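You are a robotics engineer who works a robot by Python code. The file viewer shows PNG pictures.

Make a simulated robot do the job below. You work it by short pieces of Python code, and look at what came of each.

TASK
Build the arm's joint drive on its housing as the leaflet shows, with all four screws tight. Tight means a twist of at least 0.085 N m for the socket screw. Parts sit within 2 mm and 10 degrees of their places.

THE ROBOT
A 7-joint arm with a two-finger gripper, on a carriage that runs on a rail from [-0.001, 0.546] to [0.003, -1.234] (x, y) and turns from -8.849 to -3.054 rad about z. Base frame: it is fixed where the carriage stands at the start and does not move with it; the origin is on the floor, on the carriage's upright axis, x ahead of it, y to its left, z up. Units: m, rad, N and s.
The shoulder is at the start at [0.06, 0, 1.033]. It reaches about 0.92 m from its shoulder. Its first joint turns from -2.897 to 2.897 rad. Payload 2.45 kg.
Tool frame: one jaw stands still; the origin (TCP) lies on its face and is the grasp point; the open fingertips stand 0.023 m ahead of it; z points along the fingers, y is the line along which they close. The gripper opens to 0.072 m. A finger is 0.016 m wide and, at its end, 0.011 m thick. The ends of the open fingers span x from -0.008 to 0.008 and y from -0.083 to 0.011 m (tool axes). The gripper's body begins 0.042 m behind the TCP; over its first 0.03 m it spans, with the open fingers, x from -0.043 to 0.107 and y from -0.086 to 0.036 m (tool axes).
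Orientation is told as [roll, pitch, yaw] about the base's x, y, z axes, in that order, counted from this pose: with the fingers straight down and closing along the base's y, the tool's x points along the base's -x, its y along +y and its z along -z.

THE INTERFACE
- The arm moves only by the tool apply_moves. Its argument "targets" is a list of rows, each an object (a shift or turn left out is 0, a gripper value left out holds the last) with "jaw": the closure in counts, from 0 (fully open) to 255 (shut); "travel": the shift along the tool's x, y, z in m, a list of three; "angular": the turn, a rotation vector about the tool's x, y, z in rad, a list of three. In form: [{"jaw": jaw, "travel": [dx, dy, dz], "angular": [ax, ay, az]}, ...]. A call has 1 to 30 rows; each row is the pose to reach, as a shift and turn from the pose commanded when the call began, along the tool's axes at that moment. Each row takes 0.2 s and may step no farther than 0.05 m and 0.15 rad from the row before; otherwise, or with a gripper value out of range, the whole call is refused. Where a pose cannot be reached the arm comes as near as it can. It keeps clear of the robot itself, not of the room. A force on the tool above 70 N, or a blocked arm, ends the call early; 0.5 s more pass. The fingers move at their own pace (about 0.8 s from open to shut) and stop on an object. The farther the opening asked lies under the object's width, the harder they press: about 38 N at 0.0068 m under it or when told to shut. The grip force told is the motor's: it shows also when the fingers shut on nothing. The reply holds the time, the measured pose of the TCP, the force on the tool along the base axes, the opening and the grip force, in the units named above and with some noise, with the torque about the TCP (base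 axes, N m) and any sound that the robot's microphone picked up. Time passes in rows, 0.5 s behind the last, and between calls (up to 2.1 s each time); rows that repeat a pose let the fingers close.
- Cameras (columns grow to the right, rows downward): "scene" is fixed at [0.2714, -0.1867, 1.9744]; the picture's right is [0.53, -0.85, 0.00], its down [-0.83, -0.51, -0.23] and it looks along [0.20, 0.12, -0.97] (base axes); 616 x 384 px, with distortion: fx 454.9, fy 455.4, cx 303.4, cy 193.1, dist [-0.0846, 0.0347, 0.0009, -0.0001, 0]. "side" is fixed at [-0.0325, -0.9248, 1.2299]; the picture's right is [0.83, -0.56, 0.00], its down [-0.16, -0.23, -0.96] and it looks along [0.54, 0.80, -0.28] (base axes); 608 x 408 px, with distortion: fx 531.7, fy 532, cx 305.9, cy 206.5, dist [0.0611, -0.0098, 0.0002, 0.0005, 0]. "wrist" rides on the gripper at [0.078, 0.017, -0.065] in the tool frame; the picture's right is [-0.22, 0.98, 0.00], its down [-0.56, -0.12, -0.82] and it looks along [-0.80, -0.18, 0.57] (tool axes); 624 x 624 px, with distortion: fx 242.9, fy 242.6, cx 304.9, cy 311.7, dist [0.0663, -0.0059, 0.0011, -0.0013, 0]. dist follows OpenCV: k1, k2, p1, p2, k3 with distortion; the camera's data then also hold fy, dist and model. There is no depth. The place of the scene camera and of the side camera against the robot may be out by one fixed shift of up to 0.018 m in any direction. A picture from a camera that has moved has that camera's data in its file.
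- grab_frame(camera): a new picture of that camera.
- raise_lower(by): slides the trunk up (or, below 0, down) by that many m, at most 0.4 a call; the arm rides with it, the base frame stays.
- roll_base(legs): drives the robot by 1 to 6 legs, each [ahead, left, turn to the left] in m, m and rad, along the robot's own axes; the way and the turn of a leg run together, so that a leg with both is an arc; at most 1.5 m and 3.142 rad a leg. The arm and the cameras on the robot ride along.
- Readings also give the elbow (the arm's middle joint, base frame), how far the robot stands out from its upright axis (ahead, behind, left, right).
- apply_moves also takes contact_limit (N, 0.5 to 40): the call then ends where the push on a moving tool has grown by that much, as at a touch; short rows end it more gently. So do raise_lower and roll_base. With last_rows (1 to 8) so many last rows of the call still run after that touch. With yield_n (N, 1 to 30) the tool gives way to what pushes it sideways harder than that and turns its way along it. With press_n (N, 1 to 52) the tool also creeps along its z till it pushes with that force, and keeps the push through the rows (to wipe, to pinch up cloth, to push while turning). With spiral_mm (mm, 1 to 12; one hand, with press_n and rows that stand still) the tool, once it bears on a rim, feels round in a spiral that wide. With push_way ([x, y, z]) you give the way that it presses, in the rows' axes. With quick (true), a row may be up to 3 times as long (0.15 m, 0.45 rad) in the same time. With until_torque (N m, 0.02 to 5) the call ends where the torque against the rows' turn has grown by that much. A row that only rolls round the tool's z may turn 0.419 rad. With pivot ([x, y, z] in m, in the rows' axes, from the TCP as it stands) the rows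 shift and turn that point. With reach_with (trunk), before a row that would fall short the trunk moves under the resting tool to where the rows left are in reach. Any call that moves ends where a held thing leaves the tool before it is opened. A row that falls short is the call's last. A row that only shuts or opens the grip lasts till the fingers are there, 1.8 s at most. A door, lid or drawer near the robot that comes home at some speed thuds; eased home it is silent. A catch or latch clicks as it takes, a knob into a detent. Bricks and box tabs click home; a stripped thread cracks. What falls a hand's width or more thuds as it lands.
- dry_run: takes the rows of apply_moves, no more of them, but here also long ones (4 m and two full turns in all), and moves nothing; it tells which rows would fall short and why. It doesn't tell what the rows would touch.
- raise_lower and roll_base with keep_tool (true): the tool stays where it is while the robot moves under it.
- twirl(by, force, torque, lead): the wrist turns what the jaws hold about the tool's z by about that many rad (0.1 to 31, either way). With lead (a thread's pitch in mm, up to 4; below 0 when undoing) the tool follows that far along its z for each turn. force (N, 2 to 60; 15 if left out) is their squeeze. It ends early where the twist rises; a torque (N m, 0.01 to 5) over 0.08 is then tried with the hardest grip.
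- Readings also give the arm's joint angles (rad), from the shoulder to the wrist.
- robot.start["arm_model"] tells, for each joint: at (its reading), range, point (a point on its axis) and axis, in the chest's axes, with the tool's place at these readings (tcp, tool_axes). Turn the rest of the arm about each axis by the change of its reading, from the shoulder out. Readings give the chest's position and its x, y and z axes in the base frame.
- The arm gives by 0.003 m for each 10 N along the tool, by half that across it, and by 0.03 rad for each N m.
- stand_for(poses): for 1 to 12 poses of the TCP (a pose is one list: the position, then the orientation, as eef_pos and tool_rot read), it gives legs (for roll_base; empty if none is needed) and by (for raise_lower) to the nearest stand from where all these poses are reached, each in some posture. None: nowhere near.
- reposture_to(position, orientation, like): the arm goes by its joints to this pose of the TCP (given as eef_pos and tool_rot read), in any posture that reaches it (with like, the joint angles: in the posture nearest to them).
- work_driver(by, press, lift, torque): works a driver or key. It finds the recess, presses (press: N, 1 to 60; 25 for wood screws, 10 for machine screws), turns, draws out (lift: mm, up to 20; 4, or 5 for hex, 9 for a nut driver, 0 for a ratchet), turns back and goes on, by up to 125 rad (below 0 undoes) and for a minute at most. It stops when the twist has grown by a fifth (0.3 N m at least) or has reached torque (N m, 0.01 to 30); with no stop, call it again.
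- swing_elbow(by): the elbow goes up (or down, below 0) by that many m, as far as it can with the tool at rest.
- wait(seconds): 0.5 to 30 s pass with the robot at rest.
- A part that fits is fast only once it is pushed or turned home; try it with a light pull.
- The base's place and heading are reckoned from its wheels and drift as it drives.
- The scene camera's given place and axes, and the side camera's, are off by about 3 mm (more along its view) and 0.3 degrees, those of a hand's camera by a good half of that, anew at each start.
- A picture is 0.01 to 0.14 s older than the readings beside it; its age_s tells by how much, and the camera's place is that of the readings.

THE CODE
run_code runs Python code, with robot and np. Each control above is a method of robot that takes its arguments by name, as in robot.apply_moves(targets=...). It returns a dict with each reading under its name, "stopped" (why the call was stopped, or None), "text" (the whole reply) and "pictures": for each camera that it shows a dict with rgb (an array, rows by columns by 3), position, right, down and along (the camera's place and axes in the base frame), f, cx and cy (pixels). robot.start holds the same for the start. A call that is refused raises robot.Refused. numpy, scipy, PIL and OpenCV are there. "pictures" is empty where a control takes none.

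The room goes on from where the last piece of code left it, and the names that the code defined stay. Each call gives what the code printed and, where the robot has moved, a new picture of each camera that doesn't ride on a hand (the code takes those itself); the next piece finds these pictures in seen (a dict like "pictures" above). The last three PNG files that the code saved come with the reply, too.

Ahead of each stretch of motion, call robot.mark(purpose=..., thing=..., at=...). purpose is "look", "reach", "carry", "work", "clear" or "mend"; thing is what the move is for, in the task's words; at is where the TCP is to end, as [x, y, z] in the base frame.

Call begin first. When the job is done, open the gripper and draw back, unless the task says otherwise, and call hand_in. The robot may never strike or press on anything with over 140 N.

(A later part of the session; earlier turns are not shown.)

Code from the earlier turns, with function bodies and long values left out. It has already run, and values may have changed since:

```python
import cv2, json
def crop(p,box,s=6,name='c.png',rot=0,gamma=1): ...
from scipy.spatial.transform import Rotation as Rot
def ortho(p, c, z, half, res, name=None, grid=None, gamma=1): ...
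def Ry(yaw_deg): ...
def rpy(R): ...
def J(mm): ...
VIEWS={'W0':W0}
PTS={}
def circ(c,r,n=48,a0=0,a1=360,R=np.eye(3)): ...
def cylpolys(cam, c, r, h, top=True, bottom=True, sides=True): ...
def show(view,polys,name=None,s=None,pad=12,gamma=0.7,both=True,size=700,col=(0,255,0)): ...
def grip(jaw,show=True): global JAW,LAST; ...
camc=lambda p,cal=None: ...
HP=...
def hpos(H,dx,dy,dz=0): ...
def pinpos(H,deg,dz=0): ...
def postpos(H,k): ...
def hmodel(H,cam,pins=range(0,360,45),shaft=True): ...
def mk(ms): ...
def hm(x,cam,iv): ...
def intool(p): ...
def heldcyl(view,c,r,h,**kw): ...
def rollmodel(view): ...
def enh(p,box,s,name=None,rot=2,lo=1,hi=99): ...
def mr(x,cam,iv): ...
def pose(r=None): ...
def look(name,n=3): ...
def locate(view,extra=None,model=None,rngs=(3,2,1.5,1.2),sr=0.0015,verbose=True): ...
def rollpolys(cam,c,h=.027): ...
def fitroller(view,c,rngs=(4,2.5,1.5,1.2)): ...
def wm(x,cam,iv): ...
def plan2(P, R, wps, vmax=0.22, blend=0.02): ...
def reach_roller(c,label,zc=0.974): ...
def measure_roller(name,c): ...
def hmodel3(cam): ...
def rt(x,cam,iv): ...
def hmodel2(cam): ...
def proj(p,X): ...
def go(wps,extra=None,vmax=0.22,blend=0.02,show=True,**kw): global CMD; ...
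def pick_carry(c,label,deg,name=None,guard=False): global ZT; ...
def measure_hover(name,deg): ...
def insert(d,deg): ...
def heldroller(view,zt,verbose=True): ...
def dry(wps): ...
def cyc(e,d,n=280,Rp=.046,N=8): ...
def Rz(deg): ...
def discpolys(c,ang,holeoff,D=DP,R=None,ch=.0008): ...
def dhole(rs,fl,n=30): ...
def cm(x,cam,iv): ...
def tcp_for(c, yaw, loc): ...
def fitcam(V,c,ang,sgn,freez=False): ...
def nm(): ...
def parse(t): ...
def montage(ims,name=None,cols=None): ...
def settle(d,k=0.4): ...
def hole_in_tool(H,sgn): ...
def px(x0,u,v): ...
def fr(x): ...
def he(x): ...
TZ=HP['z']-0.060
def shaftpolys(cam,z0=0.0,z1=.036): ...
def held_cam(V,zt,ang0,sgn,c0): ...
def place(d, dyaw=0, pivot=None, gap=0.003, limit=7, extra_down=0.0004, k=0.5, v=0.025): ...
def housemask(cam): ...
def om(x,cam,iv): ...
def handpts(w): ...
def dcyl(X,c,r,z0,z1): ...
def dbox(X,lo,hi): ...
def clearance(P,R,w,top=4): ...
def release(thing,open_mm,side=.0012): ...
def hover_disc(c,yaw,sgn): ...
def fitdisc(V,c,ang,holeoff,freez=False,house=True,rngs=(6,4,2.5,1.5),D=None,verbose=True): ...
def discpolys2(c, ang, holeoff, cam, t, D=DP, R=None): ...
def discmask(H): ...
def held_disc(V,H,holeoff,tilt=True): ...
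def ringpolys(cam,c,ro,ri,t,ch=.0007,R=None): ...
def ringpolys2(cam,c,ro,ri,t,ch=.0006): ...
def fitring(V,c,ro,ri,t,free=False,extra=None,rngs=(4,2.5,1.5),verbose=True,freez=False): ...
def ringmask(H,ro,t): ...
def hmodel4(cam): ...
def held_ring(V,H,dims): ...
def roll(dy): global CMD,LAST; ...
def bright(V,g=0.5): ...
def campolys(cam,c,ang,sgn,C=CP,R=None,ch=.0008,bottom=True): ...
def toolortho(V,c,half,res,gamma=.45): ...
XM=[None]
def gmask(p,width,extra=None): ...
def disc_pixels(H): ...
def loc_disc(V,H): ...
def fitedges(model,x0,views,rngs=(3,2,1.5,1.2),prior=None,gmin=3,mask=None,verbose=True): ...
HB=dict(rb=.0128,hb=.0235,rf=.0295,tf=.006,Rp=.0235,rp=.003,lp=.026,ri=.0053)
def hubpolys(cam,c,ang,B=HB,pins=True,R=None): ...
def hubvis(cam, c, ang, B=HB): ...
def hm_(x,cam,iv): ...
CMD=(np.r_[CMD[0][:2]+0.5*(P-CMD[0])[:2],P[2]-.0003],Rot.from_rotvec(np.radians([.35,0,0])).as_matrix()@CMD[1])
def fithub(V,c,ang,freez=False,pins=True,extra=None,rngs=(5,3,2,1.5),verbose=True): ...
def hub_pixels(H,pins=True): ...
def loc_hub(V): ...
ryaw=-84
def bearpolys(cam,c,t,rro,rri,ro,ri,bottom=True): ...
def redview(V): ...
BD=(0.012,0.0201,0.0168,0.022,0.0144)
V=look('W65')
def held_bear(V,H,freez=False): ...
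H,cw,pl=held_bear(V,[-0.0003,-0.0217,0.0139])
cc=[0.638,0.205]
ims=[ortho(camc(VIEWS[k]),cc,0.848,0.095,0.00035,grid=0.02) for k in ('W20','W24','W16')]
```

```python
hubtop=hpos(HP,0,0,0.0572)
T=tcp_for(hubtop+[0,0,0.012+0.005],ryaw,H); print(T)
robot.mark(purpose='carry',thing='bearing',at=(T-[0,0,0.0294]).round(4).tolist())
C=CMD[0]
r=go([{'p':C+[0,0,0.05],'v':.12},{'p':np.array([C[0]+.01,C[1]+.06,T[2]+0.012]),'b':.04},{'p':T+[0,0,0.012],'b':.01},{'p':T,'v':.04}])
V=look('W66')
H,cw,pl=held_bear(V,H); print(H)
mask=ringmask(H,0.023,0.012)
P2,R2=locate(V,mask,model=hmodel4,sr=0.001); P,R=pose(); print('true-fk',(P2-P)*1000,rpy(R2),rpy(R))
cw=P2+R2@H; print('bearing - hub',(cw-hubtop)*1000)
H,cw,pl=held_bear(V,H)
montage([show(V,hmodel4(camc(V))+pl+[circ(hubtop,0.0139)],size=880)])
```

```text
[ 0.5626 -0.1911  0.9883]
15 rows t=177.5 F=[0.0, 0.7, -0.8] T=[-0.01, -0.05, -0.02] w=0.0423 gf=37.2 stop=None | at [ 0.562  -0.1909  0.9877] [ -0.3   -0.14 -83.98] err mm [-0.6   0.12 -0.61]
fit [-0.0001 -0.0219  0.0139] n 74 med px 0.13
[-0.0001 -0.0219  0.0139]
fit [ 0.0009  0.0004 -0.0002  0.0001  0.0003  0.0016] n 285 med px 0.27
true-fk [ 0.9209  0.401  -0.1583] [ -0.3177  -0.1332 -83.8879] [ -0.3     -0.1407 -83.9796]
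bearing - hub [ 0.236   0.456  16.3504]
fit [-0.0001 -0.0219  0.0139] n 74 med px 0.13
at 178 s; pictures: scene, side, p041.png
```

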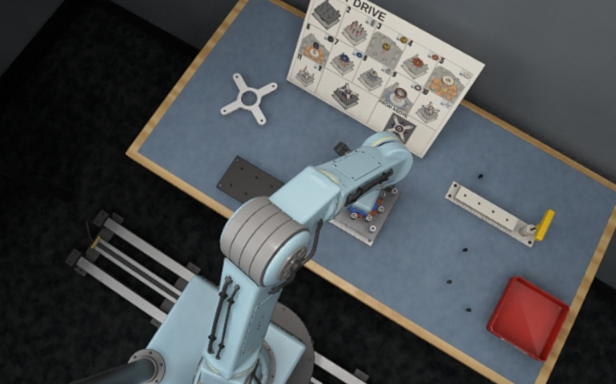

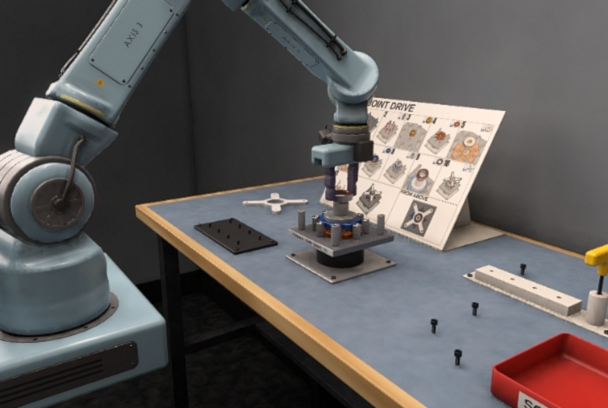

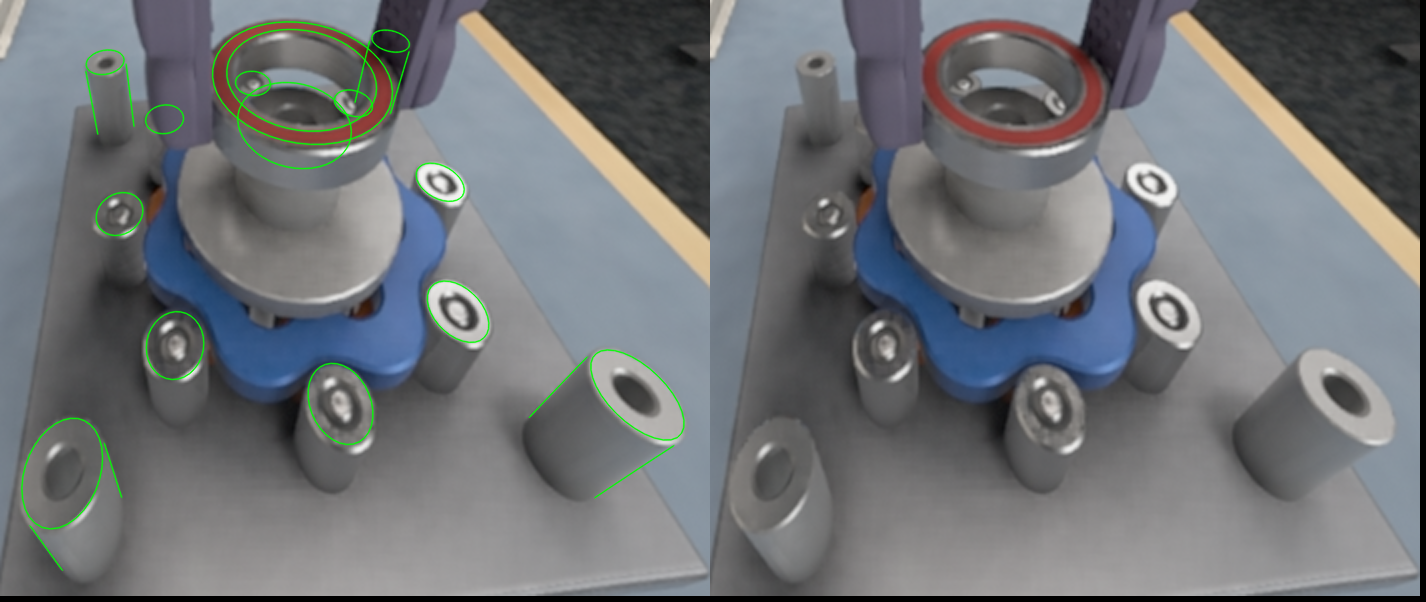

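```python
print(HB)
m=gmask(V,V['width'],ringmask(H,0.0235,0.012))
ft=hpos(HP,0,0,0.0328)
def flm(x,cam,iv):
    f=np.r_[x[:2],ft[2]]; d=cam['position'][:2]-f[:2]; a=np.degrees(np.arctan2(d[1],d[0]))
    return [circ(f-[0,0,.0002],HB['rf']-.0003,60,a-120,a+120)]+cylpolys(cam,f+[0,0,.012],HB['rb'],.012,top=False)
x=fitedges(flm,ft[:2],[V],mask=mk([m]),gmin=1.5); print((x-ft[:2])*1000)
montage([show(V,flm(x,camc(V),0),size=700)])
```

```text
{'rb': np.float64(0.013820398648100474), 'hb': np.float64(0.024307692423440466), 'rf': np.float64(0.030338848834727695), 'tf': np.float64(0.007309813036071188), 'Rp': np.float64(0.02340640772674994), 'rp': np.float64(0.003048468240494063), 'lp': 0.024, 'ri': np.float64(0.0052431602384047605)}
fit [ 0.5407 -0.1929] n 71 med px 0.13
[-0.2311  0.6141]
at 178 s; pictures: p042.png
```

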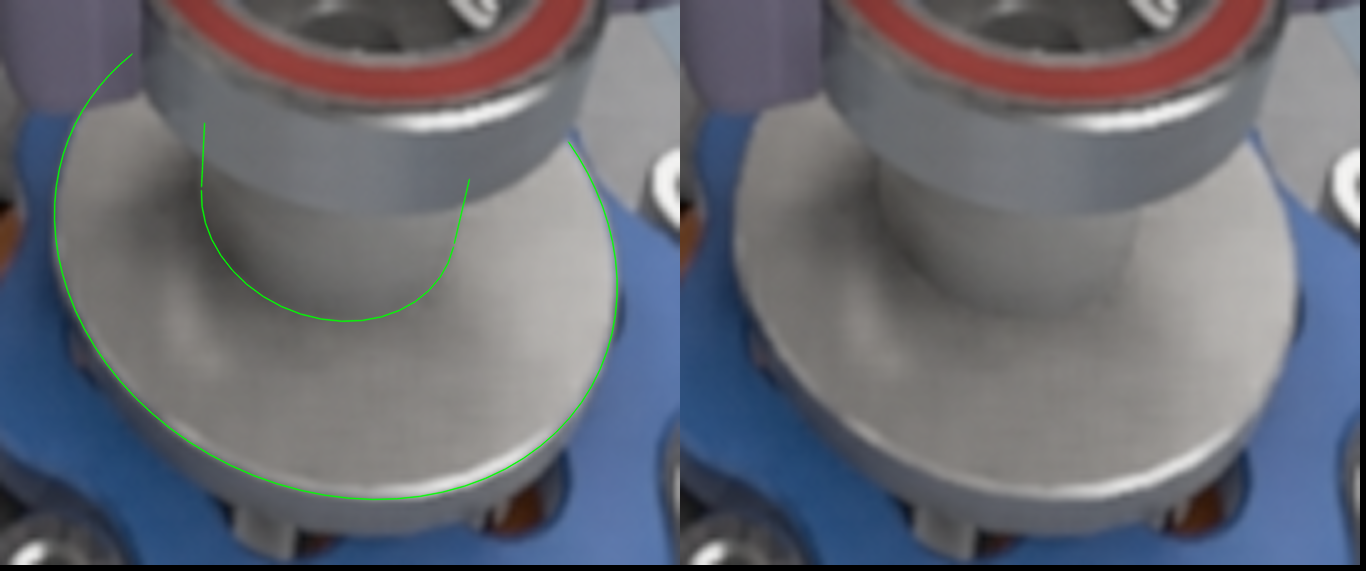

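```python
tgt=hpos(HP,-0.0002,0.0003,0.0328+0.012); d=tgt-cw; print(d*1000)
robot.mark(purpose='carry',thing='bearing',at=(pose()[0]+d).round(4).tolist())
r=place(d,gap=.0043,limit=7,extra_down=.0008)
V=look('W67')
H2,cw2,pl=held_bear(V,H); print(H2)
P2,R2=locate(V,ringmask(H2,0.023,0.012),model=hmodel4,sr=0.001); print('bearing top vs plate centre mm',(P2+R2@H2-hpos(HP,0,0,0))*1000)
H2,cw2,pl=held_bear(V,H)
montage([show(V,hmodel4(camc(V))+pl,size=880)])
```

```text
[ -0.4369  -0.1566 -28.7504]
9 rows t=179.7 F=[-1.6, -0.9, 0.5] T=[-0.01, 0.02, -0.02] w=0.0423 gf=36.8 stop=None | at [ 0.5621 -0.1912  0.959 ] [ -0.44  -0.12 -84.04] err mm [ 0.25 -0.04  0.19]
went down mm 28.7 of 28.8
fit [-0.0001 -0.0219  0.0139] n 47 med px 0.1
[-0.0001 -0.0219  0.0139]
fit [ 0.0007  0.0006 -0.0004  0.0008  0.0008  0.0019] n 286 med px 0.28
bearing top vs plate centre mm [ 0.0879  0.3706 44.6039]
fit [-0.0001 -0.0219  0.0139] n 47 med px 0.1
at 180 s; pictures: scene, side, p043.png
```

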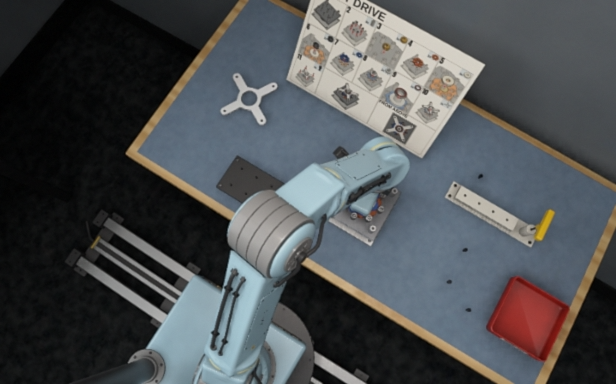

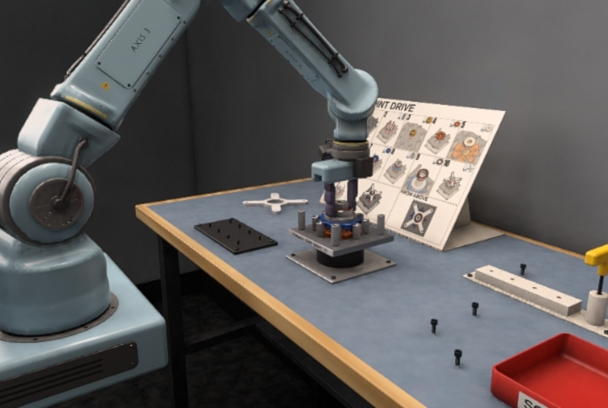

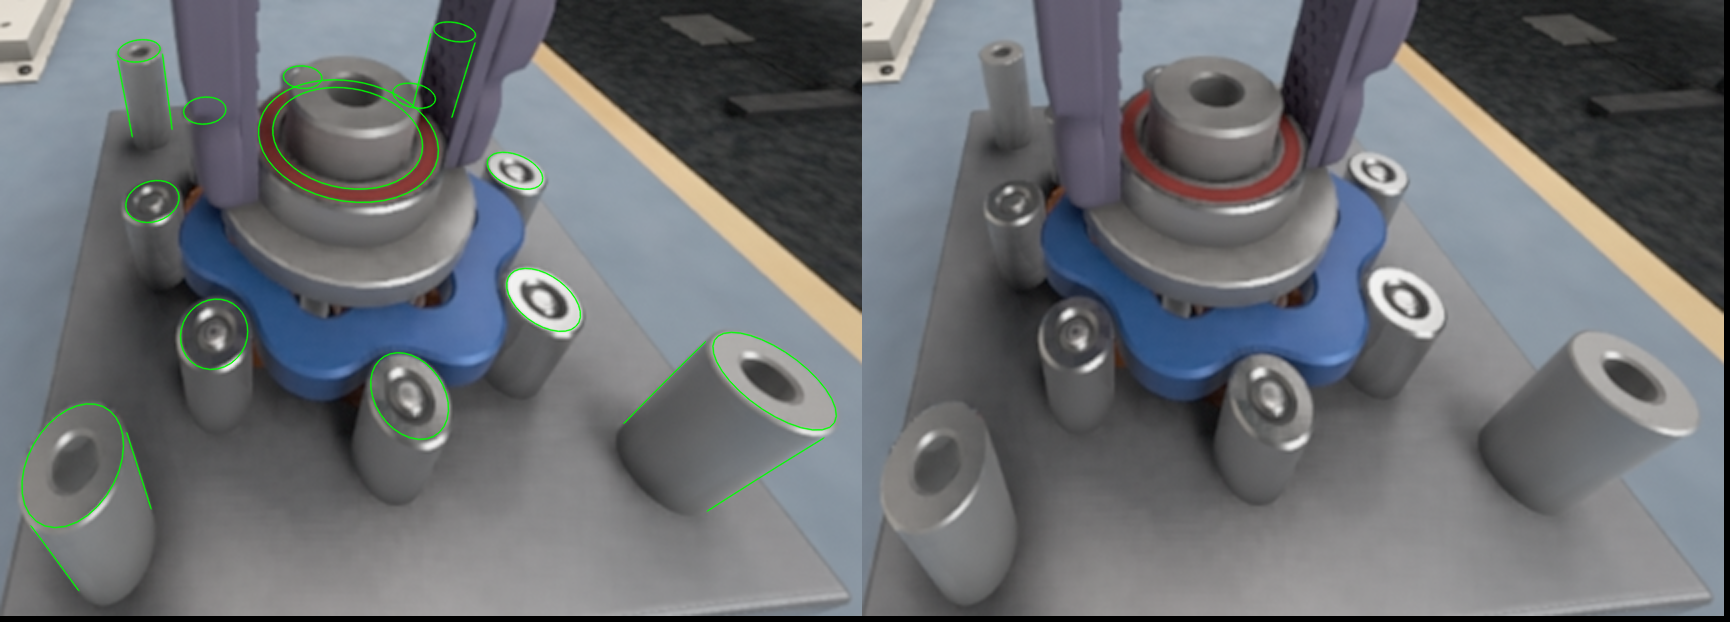

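```python
robot.mark(purpose='work',thing='bearing',at=(pose()[0]-[0,0,.001]).round(4).tolist())
C=CMD[0]; P=pose()[0]
r=go([{'p':C-[0,0,.003],'v':.006}],contact_limit=6); print((pose()[0]-P)*1000); print(r['text'])
V=look('W68')
H2,cw2,pl=held_bear(V,H,True); print(H2)
P2,R2=locate(V,ringmask(H2,0.023,0.012),model=hmodel4,sr=0.001); print('bearing top vs plate centre mm',(P2+R2@H2-hpos(HP,0,0,0))*1000)
```

```text
3 rows t=180.8 F=[0.2, -0.5, 0.0] T=[0.02, -0.02, -0.01] w=0.0423 gf=36.7 stop=stopped in row 3: the force on the tool changed by as much as was asked; the commanded pose now lies on the row's line, as far along as the tool got | at [ 0.5626 -0.1916  0.9599] [ -0.21  -0.1  -84.05] err mm [ 0.71 -0.39  4.06]
[ 0.4578 -0.3548  0.867 ]
time_s: 180.8
eef_pos: [0.5641, -0.191, 0.9585]
tool_rot: [-0.005, -0.003, -1.467]
ft_force: [0.2, -0.5, 0.0]
ft_torque: [0.02, -0.02, -0.01]
width: 0.0423
finger_force: 36.7
joint angles: [-0.201, 0.618, -0.405, 1.801, 0.079, 0.923, 0.859]
elbow: [0.3227, -0.1122, 1.3413]
joints allow a turn about the tool's z of: [3.84, -4.712]
trunk travel left (down, up): [-0.516, 0.074]
robot x, y, heading: [-0.0013, -0.1518, -0.0]
stands out: [0.627, 0.228, 0.904, 1.296]
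chest position: [0.0, -0.1482, 1.0337]
chest axes: [[1.0, 0.0024, 0.0], [-0.0024, 1.0, 0.0], [0.0, 0.0, 1.0]]
stopped in row 3: the force on the tool changed by as much as was asked; the commanded pose now lies on the row's line, as far along as the tool got
fit [ 0.0002 -0.0217  0.0135] n 47 med px 0.11
[ 0.0002 -0.0217  0.0135]
fit [ 0.0003  0.0006 -0.0011  0.0007  0.0013  0.0026] n 274 med px 0.3
bearing top vs plate centre mm [ 0.2684  0.3957 45.1052]
at 181 s; pictures: scene, side
```

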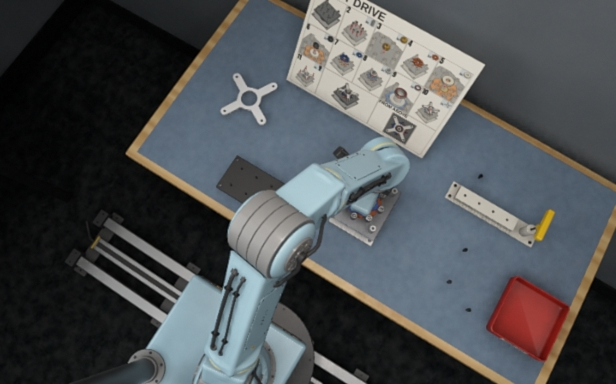

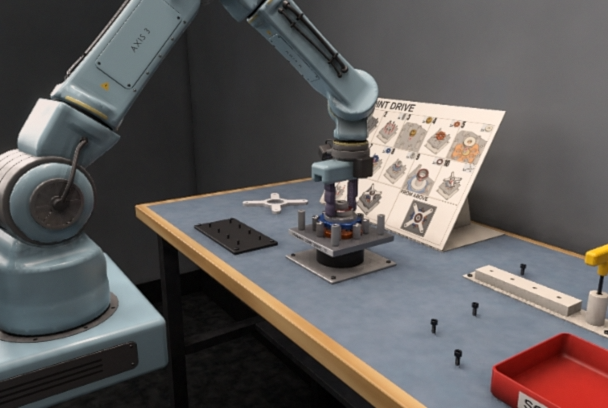

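```python
CV={'ri':.0224,'Rb':.0735,'rh':.003,'hw':.011,'ro':.033,'t':.0065}
def coverpolys(cam,c,ang,B=CV,R=None,bottom=True):
    # c: top centre; ang: direction of an arm; R optional frame whose z is up
    c=np.array(c,float); R=np.eye(3) if R is None else R; cp=R.T@(cam['position']-c)
    L=[circ([0,0,0],B['ri'],48)]; a0=np.degrees(np.arcsin(B['hw']/B['ro'])); x0=np.sqrt(B['ro']**2-B['hw']**2)
    for k in range(4):
        Q=Rz(ang+90*k); o=[circ([B['Rb'],0,0],B['rh'],16),circ([B['Rb'],0,0],B['hw'],18,-80,80),circ([0,0,0],B['ro'],12,a0+4,86-a0)]
        for s in(-1,1): o.append(np.linspace([x0+.003,s*B['hw'],0],[B['Rb'],s*B['hw'],0],14))
        L+=[p@Q.T for p in o]
    return [c+p@R.T for p in L]
vs=[VIEWS[k] for k in ('W20','W21','W24','W25','W16')]
ms=[gmask(v,v['width']) for v in vs]
def inimg(f):
    return lambda uv,iv:f(uv,iv)*((uv[:,0]>3)&(uv[:,0]<620)&(uv[:,1]>3)&(uv[:,1]<620))
def cm(x,cam,iv):
    B=dict(CV,ri=x[4],Rb=x[5],rh=x[6],hw=x[7],ro=x[8]); return coverpolys(cam,x[:3],x[3],B)
x=fitedges(cm,[.640,.206,.848,-29,.0224,.0735,.003,.011,.033],vs,mask=inimg(mk(ms)),rngs=(2,1.5,1.2,1.2))
CX=x.copy()
montage([show(vs[0],cm(x,camc(vs[0]),0),size=850)])
```

```text
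fit [  0.6404   0.2063   0.8475 -29.419    0.0224   0.0735   0.0031   0.011    0.0321] n 913 med px 0.42
at 181 s; pictures: p044.png
```

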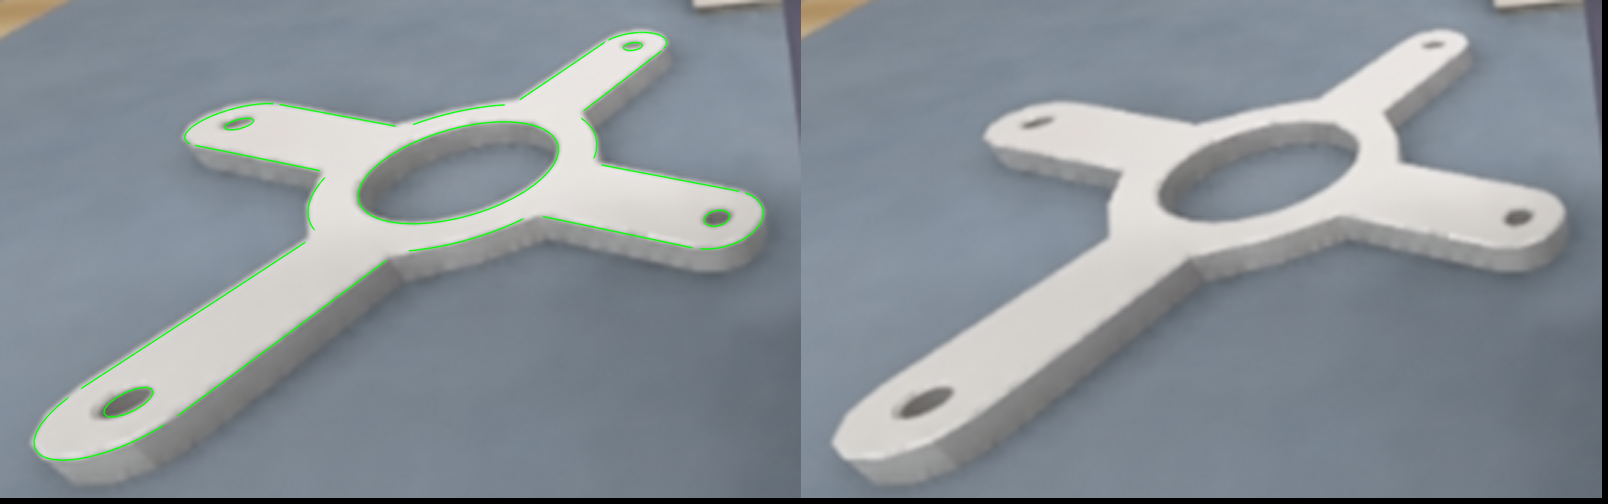

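```python
CV.update(ri=.0224,Rb=.0735,rh=.0031,hw=.011,ro=.0321,t=.007)
CC=np.array([0.6404,0.2063,0.8475]); cang=-29.4; cyaw=cang-45
Tg=tcp_for([CC[0],CC[1],TZ+0.0242],cyaw,[0,-0.034,0]); print(Tg,cyaw,clearance(Tg,Ry(cyaw),0.072))
C=CMD[0]
print(dry([(C+[0,0,.04],CMD[1]),(Tg+[0,0,.08],Ry(cyaw)),(Tg,Ry(cyaw))]))
Tp=tcp_for(hpos(HP,0,0,0.0369+0.0242),-90,[0,-0.032,0]); print(Tp,clearance(Tp,Ry(-90),0.072))
```

```text
[0.6731 0.2154 0.8644] -74.4 [('leaflet', 'body', 55.0), ('plate', 'body', 276.7), ('foot', 'body', 279.1), ('postD', 'body', 288.5)]
every row is in reach
every row is in reach
[ 0.5729 -0.1935  0.9613] [('roller0', 'fix', 11.1), ('roller180', 'mov', 11.1), ('roller315', 'fix', 20.6), ('roller45', 'fix', 20.8)]
at 181 s; pictures: scene, side
```

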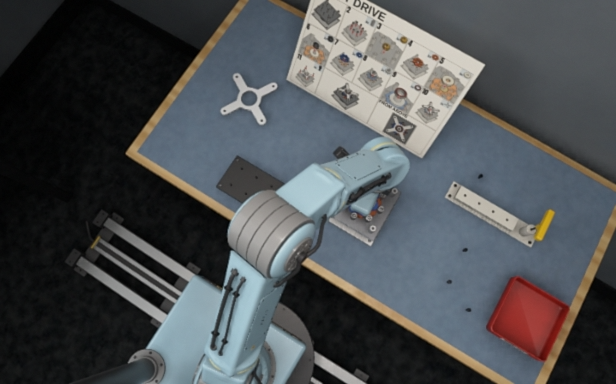

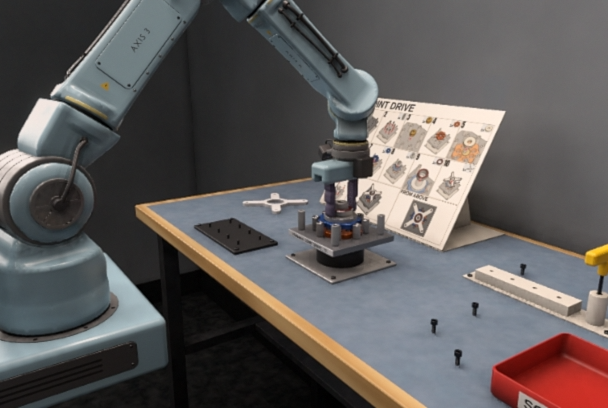

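```python
S=release('bearing',52)
Th=Tg+[0,0,.016]
r=go([{'p':S+[0,0,.004],'v':.03,'b':.001},{'p':S+[0,0,.022],'v':.08}],show=False) if False else None
robot.mark(purpose='reach',thing='cover',at=Tg.round(4).tolist())
r=go([{'p':S+[0,0,.003],'v':.04,'b':.001},{'p':np.array([S[0],S[1],1.0]),'v':.12,'b':.012},{'p':np.array([S[0]+.02,S[1]+.12,1.0]),'jaw':0,'b':.04},{'p':Th+[0,0,.06],'R':Ry(cyaw),'b':.04},{'p':Th,'v':.08}])
V=look('W69'); m=gmask(V,V['width'])
x=fitedges(lambda x,cam,iv:coverpolys(cam,x[:3],x[3]),np.r_[CC,cang],[V],mask=inimg(mk([m])),rngs=(5,3,2,1.5))
P,R=pose(); print('in tool',R.T@(x[:3]-P))
x2=fitedges(cm,np.r_[x,CX[4:]],[V],mask=inimg(mk([m])),rngs=(2,1.5),prior=lambda y:(y[5]-.0735)/1e-5)
montage([show(V,cm(x2,camc(V),0),size=880)])
```

```text
18 rows t=185.4 F=[-0.5, 0.3, -0.1] T=[0.0, 0.0, -0.02] w=0.0721 gf=0.0 stop=None | at [0.6704 0.2163 0.8792] [ -0.4    0.05 -74.26] err mm [-2.78  0.9  -1.28]
fit [  0.6385   0.2071   0.849  -29.2812] n 284 med px 0.24
in tool [-0.0003 -0.033   0.0304]
fit [  0.6385   0.2071   0.8491 -29.2989   0.0223   0.0735   0.0033   0.011    0.032 ] n 287 med px 0.19
at 185 s; pictures: scene, side, p045.png
```

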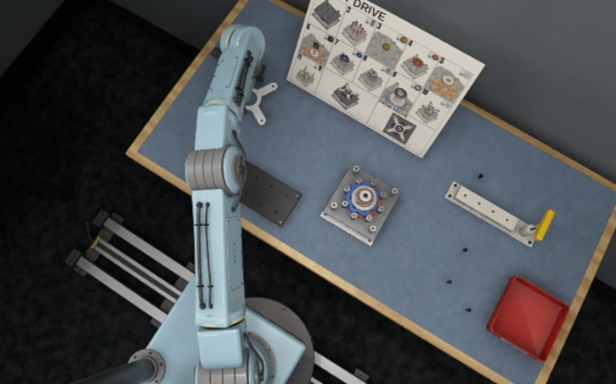

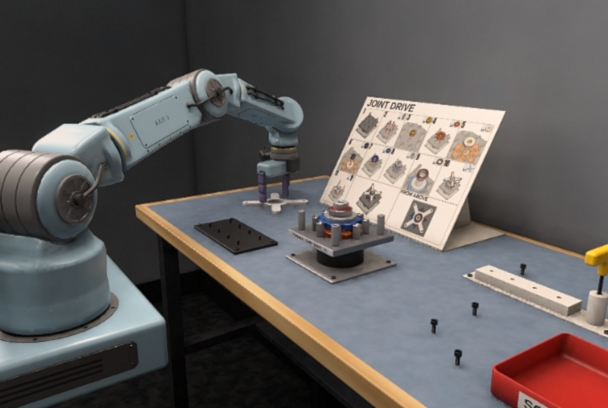

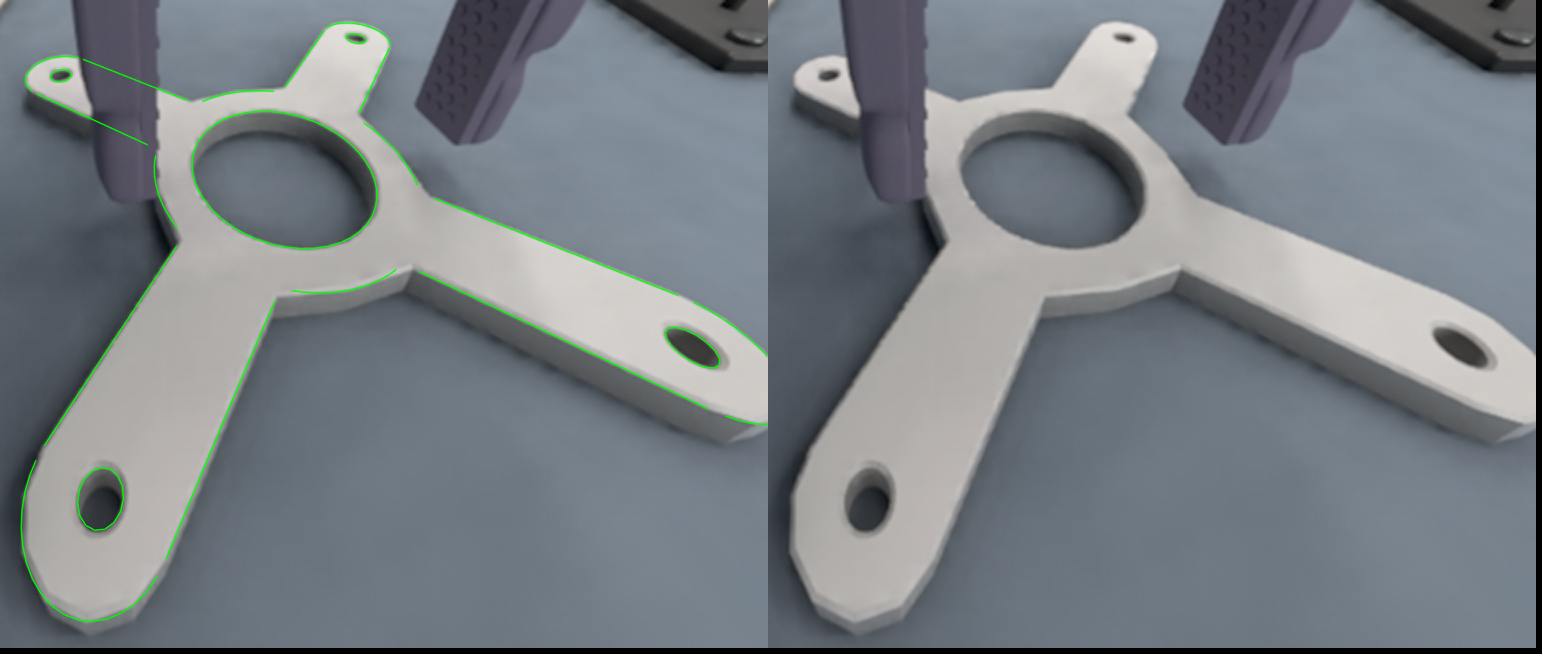

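```python
def coverbot(cam,c,ang,t,B=CV):
    c=np.array(c,float)-[0,0,t]; d=cam['position'][:2]-c[:2]; a=np.degrees(np.arctan2(d[1],d[0])); x0=np.sqrt(B['ro']**2-B['hw']**2)
    L=[circ(c,B['ri']+.0002,24,a+130,a+230)]
    for k in range(4):
        Q=Rz(ang+90*k)
        for s in(-1,1):
            n=Q@[0,s,0]; p=c+np.linspace([x0+.006,s*(B['hw']+.0004),0],[B['Rb'],s*(B['hw']+.0004),0],14)@Q.T
            if (cam['position']-p[7])@n>0.03: L.append(p)
    return L
y=fitedges(lambda y,cam,iv:coverbot(cam,x2[:3],x2[3],y[0]),[.007],[V],mask=inimg(mk([m])),rngs=(3,2,1.5),gmin=1)
montage([show(V,coverbot(camc(V),x2[:3],x2[3],y[0]),size=880)])
print(pose()[0]-CMD[0])
```

```text
fit [0.0077] n 40 med px 0.37
[-0.0028  0.0009 -0.0013]
at 185 s; pictures: p046.png
```

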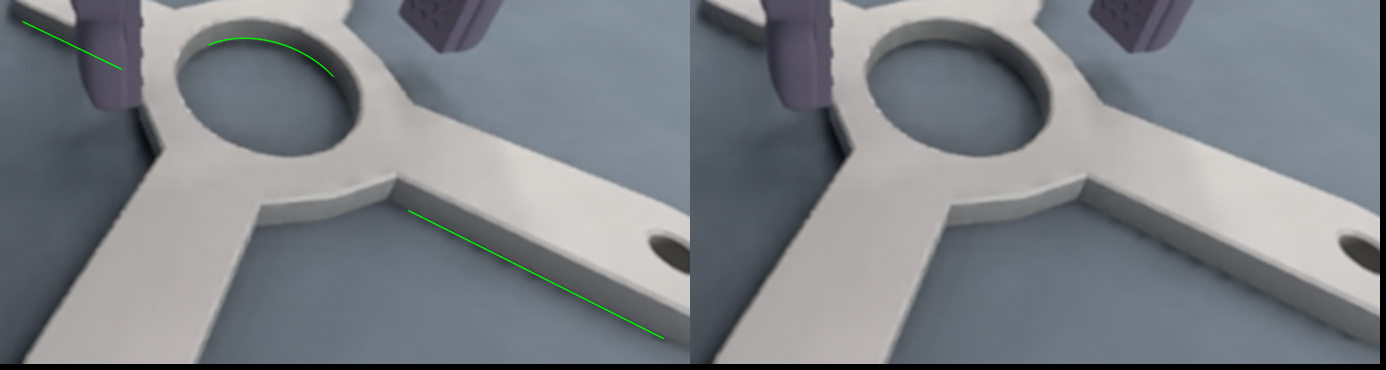

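```python
CV.update(t=.008,ri=.0223,rh=.0033)
P,R=pose(); cc=x2[:3].copy(); cang=x2[3]
T=tcp_for([cc[0],cc[1],P[2]-0.0142],cyaw,[0,-0.034,0]); d=settle(T-P,0.5); print((T-P)*1000,d*1000); C=CMD[0]
r=go([{'p':C+[d[0],d[1],-0.004],'v':.025,'b':.002},{'p':C+d,'v':.02}],contact_limit=6)
V=look('W70'); m=gmask(V,V['width'])
x=fitedges(lambda x,cam,iv:coverpolys(cam,x[:3],x[3]),np.r_[cc,cang],[V],mask=inimg(mk([m])),rngs=(4,3,2,1.5))
P,R=pose(); print('in tool',R.T@(x[:3]-P), x[3]-rpy(R)[2])
montage([show(V,coverpolys(camc(V),x[:3],x[3]),size=880)])
```

```text
[  0.924   -0.0509 -14.2   ] [ -0.4639   0.397  -14.2   ]
4 rows t=186.7 F=[-0.7, 0.0, 0.3] T=[0.01, 0.01, 0.0] w=0.0721 gf=0.1 stop=None | at [0.6699 0.2159 0.8662] [ -0.31   0.13 -74.42] err mm [-2.75  0.02 -0.09]
fit [  0.6387   0.2071   0.8498 -29.452 ] n 266 med px 0.22
in tool [-0.0001 -0.0324  0.0165] 44.967164933994916
at 187 s; pictures: scene, side, p047.png
```

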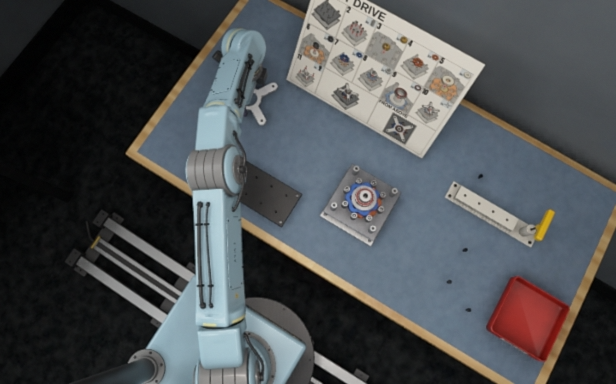

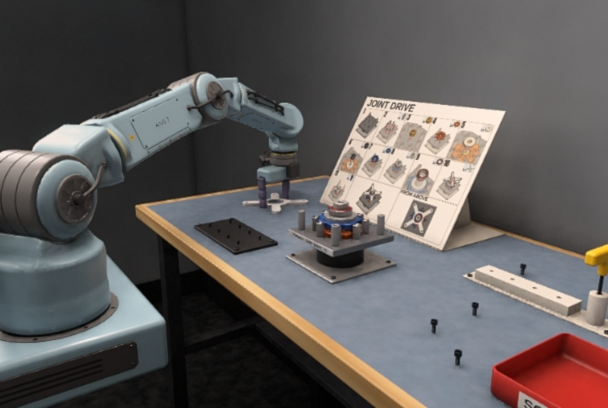

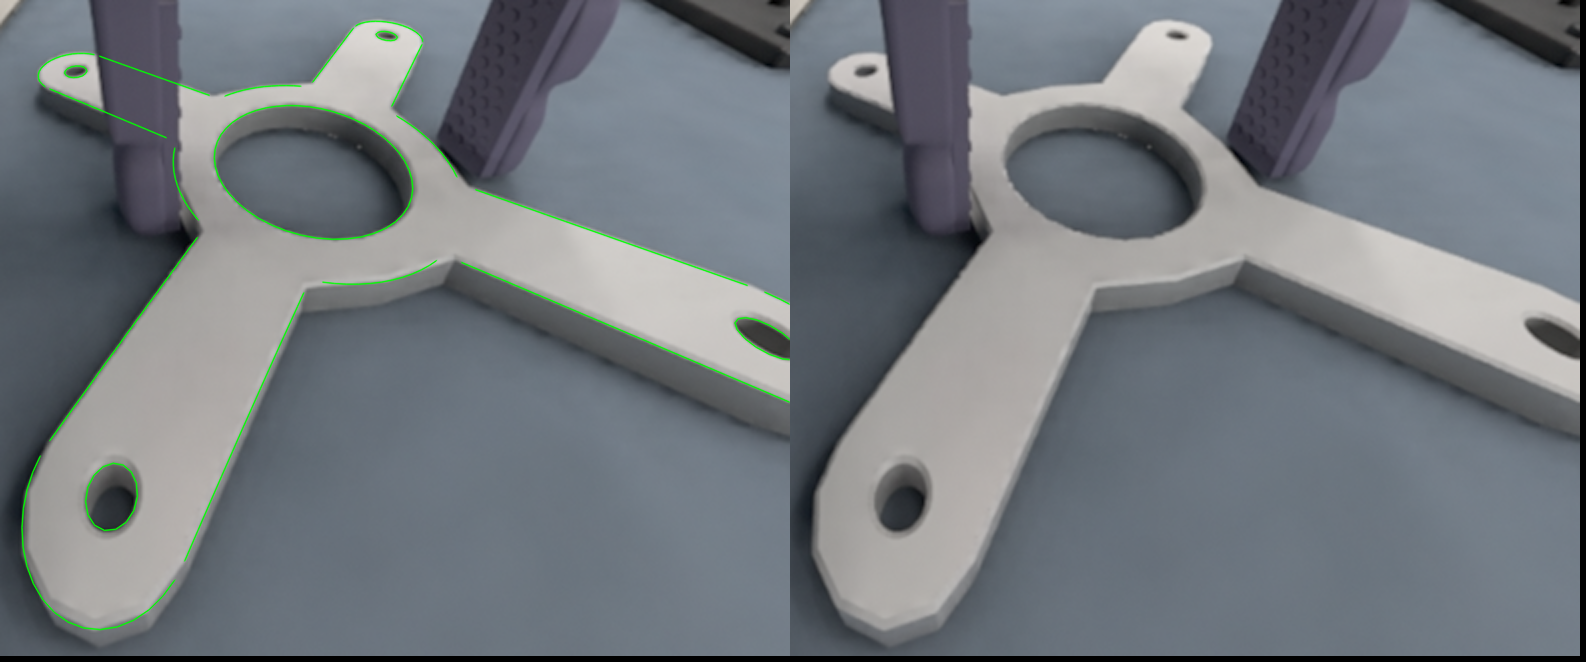

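```python
grip(J(54))
def held_cover(V,Hc,free6=True,verbose=True):
    # Hc: x,y,z of top centre in tool, arm angle (deg, about up), tilts (rad)
    P,R=intool(V); m=gmask(V,V['width']); F=np.diag([-1.,1,-1])
    def fr(x): return P+R@x[:3], R@F@Rot.from_rotvec([x[4],x[5],0]).as_matrix()
    def f(x,cam,iv):
        c,Q=fr(x); return coverpolys(cam,c,x[3],R=Q)
    x=fitedges(f,np.array(Hc,float),[V],mask=inimg(mk([m])),rngs=(4,2.5,1.5,1.2),prior=lambda y:np.r_[(y[2]-Hc[2])/0.001,(y[4:]-Hc[4:])/(0.01 if free6 else 1e-6)],verbose=verbose)
    return x,fr(x),f(x,camc(V),0)
V=look('W71')
HC,(cw,Qw),pl=held_cover(V,[-0.0001,-0.0318,0.0165,45,0,0]); print(HC,np.degrees(np.arccos(Qw[2,2])))
pyaw=HP['yaw']+45-HC[3]-90 if 'yaw' in HP else None; print(HP,pyaw)
```

```text
grip t=187.5 F=[-0.8, -0.6, 2.3] T=[-0.15, 0.29, 0.02] w=0.0632 gf=35.9 stop=None
fit [-0.0001 -0.0319  0.0162 44.9334  0.0036 -0.0031] n 258 med px 0.24
[-0.0001 -0.0319  0.0162 44.9334  0.0036 -0.0031] 0.1652208923286918
{'cx': np.float64(0.5409257448599912), 'cy': np.float64(-0.1934936886042628), 'yaw': np.float64(0.17680939878249713), 'z': np.float64(0.9002485372241515), 'Rp': np.float64(0.04596650633672553), 'rp': 0.003, 'hp': 0.0265, 'a': np.float64(0.05200182327632514), 'rpost': 0.007, 'hpost': np.float64(0.036862938341810356), 'rs': 0.004, 'hs': 0.037, 'half': 0.068} -89.75656992267035
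at 188 s; pictures: scene, side
```

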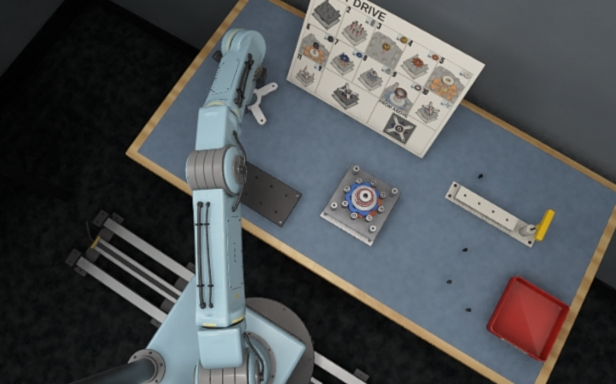

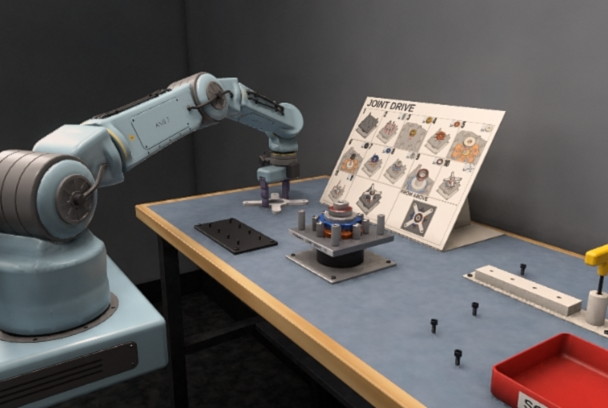

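```python
T=tcp_for(hpos(HP,0,0,0.0448+0.0045+0.008),pyaw,HC[:3]); print(T)
robot.mark(purpose='carry',thing='cover',at=(T-[0,0,0.0124]).round(4).tolist())
C=CMD[0]; zt=1.0
r=go([{'p':C+[0,0,.03],'v':.08,'b':.01},{'p':np.array([C[0]-.035,C[1]-.10,zt]),'b':.05},{'p':np.array([T[0],T[1],zt]),'R':Ry(pyaw),'b':.008},{'p':T,'v':.04}])
V=look('W72')
HC,(cw,Qw),pl=held_cover(V,HC); print(HC,np.degrees(np.arccos(Qw[2,2])))
def covermask(V,HC):
    P,R=intool(V); cam=camc(V); Q=R@np.diag([-1.,1,-1])@Rot.from_rotvec([HC[4],HC[5],0]).as_matrix(); c=P+R@HC[:3]; M=np.zeros((624,624),np.uint8)
    for k in range(4):
        pts=np.concatenate([circ([.0735,0,z],.0125,16) for z in(0.001,-.009)]+[circ([.03,0,z],.0125,16) for z in(0.001,-.009)])@Rz(HC[3]+90*k).T
        cv2.fillConvexPoly(M,cv2.convexHull(np.clip(proj(cam,c+pts@Q.T),-2000,2000).astype(np.int32)),1)
    pts=np.concatenate([circ([0,0,z],.0335,32) for z in(0.001,-.009)]); cv2.fillConvexPoly(M,cv2.convexHull(proj(cam,c+pts@Q.T).astype(np.int32)),1)
    return M>0
XM[0]=covermask(V,HC)
P2,R2=locate(V,None,model=hmodel4,sr=0.001); XM[0]=None
P,R=pose(); print('true-fk',(P2-P)*1000,rpy(R2),rpy(R))
HC,(cw,Qw),pl=held_cover(V,HC); print('cover top vs plate centre',(cw-hpos(HP,0,0,0))*1000,'arm angle',rpy(R2)[2]+HC[3]+90,'tilt',Qw[:2,2])
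montage([show(V,hmodel4(camc(V))+pl,size=880)])
```

```text
[ 0.5728 -0.1933  0.9738]
19 rows t=191.8 F=[-0.1, 0.6, -1.4] T=[-0.05, -0.02, 0.0] w=0.0632 gf=35.1 stop=None | at [ 0.5739 -0.1946  0.9751] [ -0.09  -0.32 -89.45] err mm [ 1.1  -1.38  1.35]
fit [-0.0001 -0.0319  0.0162 44.9008  0.0021 -0.0035] n 255 med px 0.24
[-0.0001 -0.0319  0.0162 44.9008  0.0021 -0.0035] 0.5181227627613285
fit [ 0.0006  0.0003 -0.0006  0.0002  0.0001  0.0003] n 97 med px 0.35
true-fk [ 0.5781  0.2692 -0.6032] [ -0.0944  -0.3071 -89.4354] [ -0.0907  -0.3178 -89.4502]
fit [-0.0001 -0.0319  0.0163 44.8996  0.0019 -0.0035] n 254 med px 0.24
cover top vs plate centre [ 1.6587 -1.4052 58.086 ] arm angle 45.46422962807769 tilt [-0.0004  0.0089]
at 192 s; pictures: scene, side, p048.png
```

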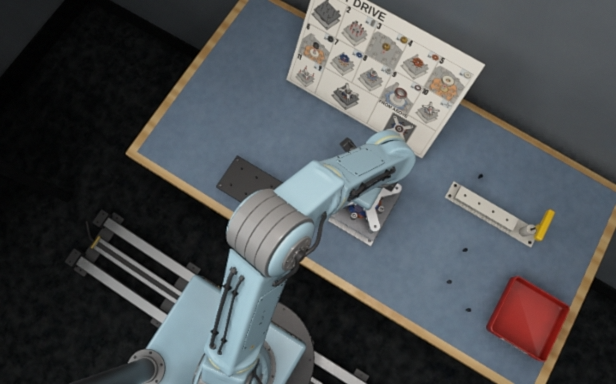

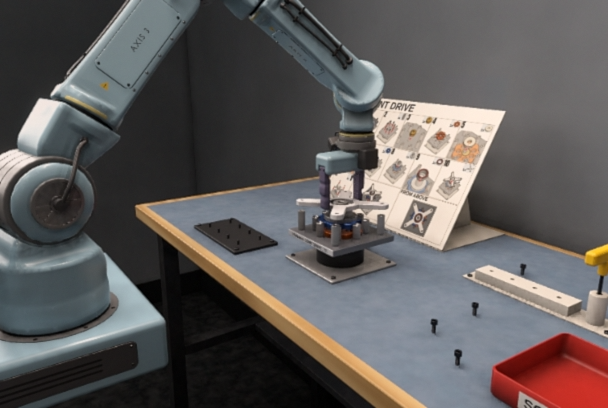

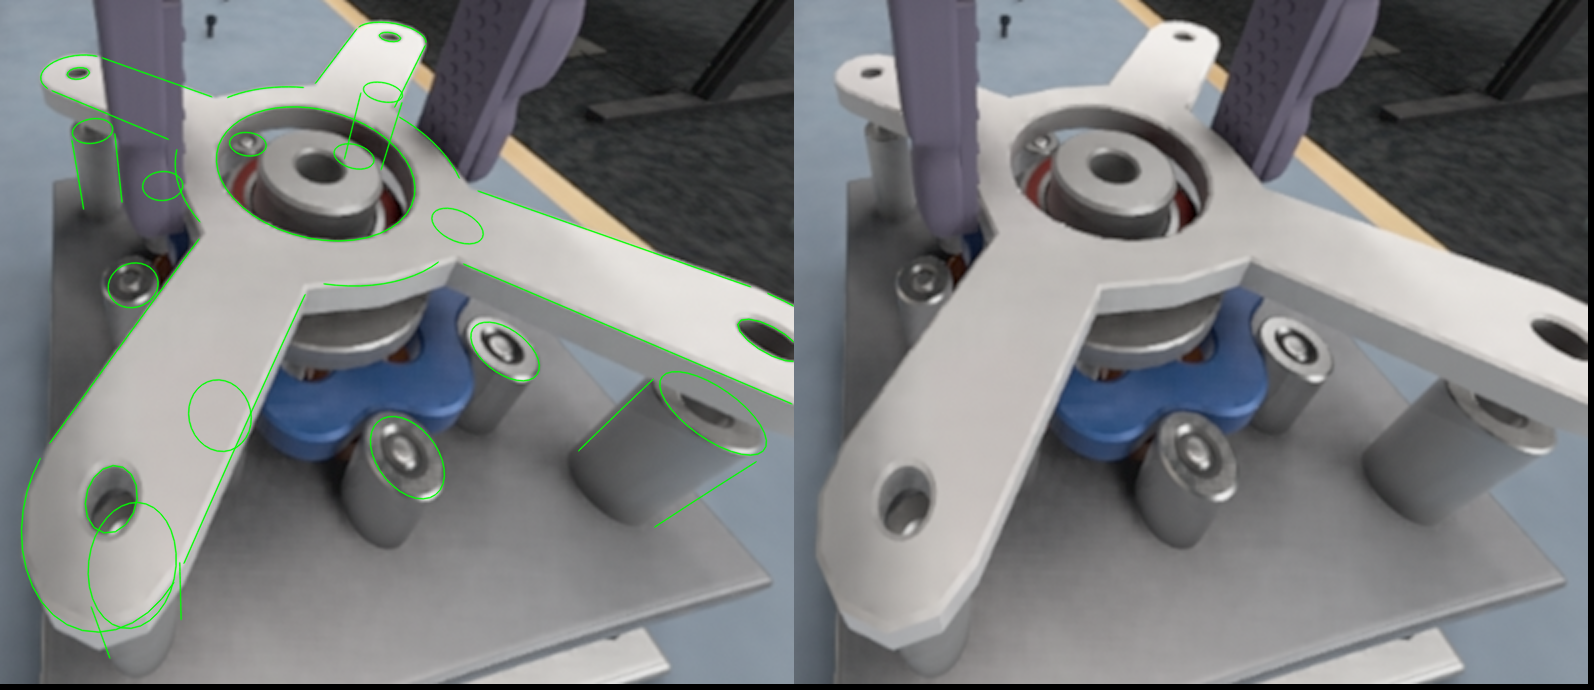

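```python
m=gmask(V,V['width'])
def hubtopm(x,cam,iv):
    c=np.r_[x[:2],hubtop[2]]; return [circ(c-[0,0,.0002],HB['rb']-.0003,32),circ(c-[0,0,.0006],HB['ri'],20)]
xh=fitedges(hubtopm,hubtop[:2],[V],mask=mk([m])); print('hub top',(xh-hubtop[:2])*1000)
tgt=hpos(HP,0,0.0002,0.0369+0.008); d=tgt-cw; dy=HP['yaw']+45-(rpy(R2)[2]+HC[3]+90); print(d*1000,dy,(pose()[0]-CMD[0])*1000)
```

```text
fit [ 0.5406 -0.1949] n 48 med px 0.37
hub top [-0.2926 -1.3897]
[ -1.6593   1.6052 -13.186 ] -0.2874202292951935 [ 1.0988 -1.3752  1.349 ]
at 192 s; pictures: none, as the robot has not moved
```

```python
V7=VIEWS['W67']; m7=gmask(V7,V7['width'])
xh7=fitedges(hubtopm,hubtop[:2],[V7],mask=mk([m7])); print('hub top W67',(xh7-hubtop[:2])*1000)
bt=hpos(HP,0,0,.0447)
a=show(V,hubtopm(xh,camc(V),0)+[circ(bt,BD[1]),circ(bt,BD[2])],size=600); b=show(V7,hubtopm(xh7,camc(V7),0)+[circ(bt,BD[1]),circ(bt,BD[2])],size=600)
montage([a,b],cols=1)
```

```text
fit [ 0.5409 -0.1926] n 35 med px 0.22
hub top W67 [-0.0301  0.8803]
at 192 s; pictures: p049.png
```

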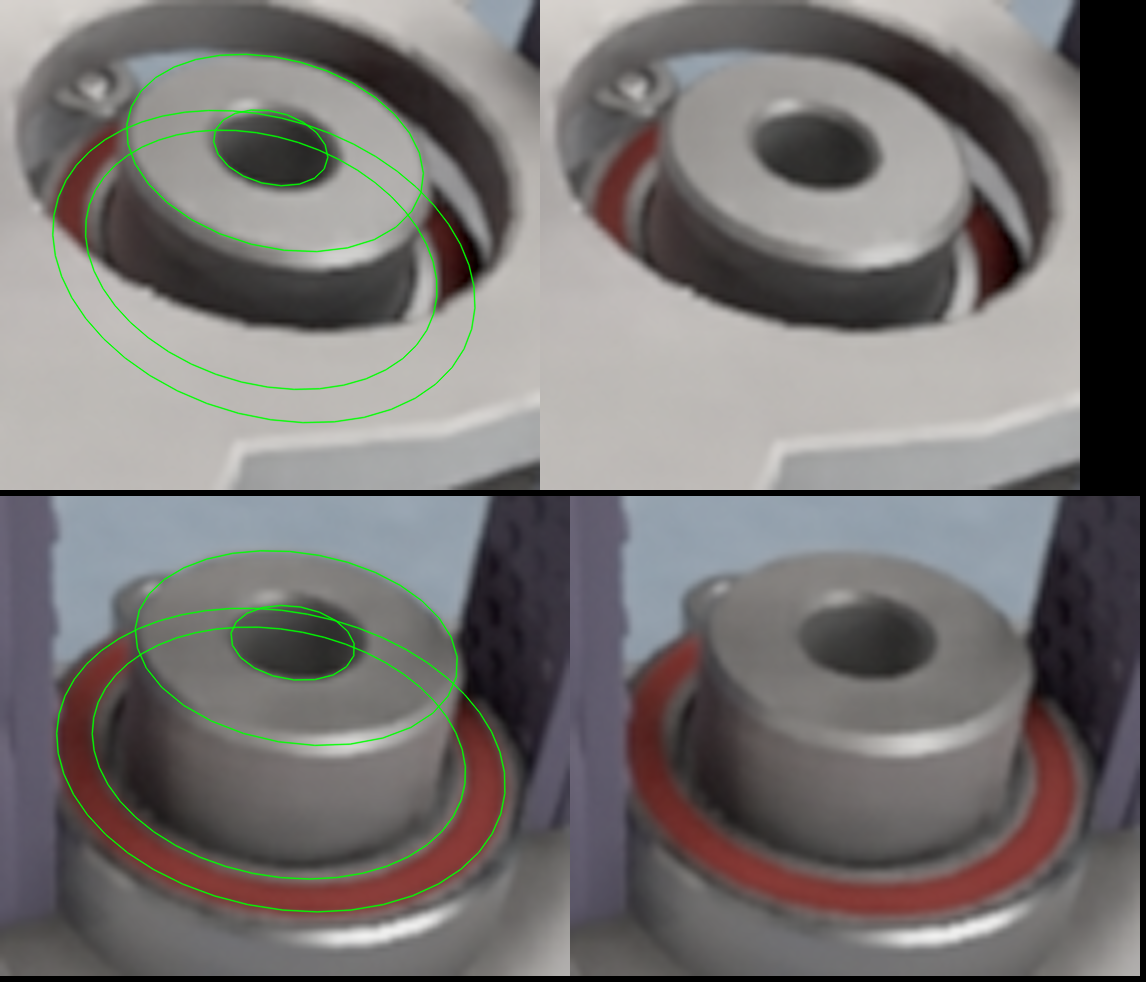

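```python
cam=camc(V); pl=hmodel4(cam)+[circ(bt,BD[1]),circ(bt,BD[2]),circ(hubtop,HB['rb']-.0003)]+[circ(hpos(HP,0,0,.0326),.030)]
sq=np.array([hpos(HP,a_*.070,b_*.070,0) for a_,b_ in((1,1),(1,-1),(-1,-1),(-1,1),(1,1))]); pl+=[np.linspace(sq[i],sq[i+1],30) for i in range(4)]
montage([show(V,pl,size=1500,both=False,pad=2)])
cam7=camc(V7); pl7=hmodel4(cam7)+[circ(bt,BD[1]),circ(bt,BD[2]),circ(hubtop,HB['rb']-.0003)]+[circ(hpos(HP,0,0,.0326),.030)]+[np.linspace(sq[i],sq[i+1],30) for i in range(4)]
montage([show(V7,pl7,size=1500,both=False,pad=2)])
```

```text
at 192 s; pictures: p050.png, p051.png
```

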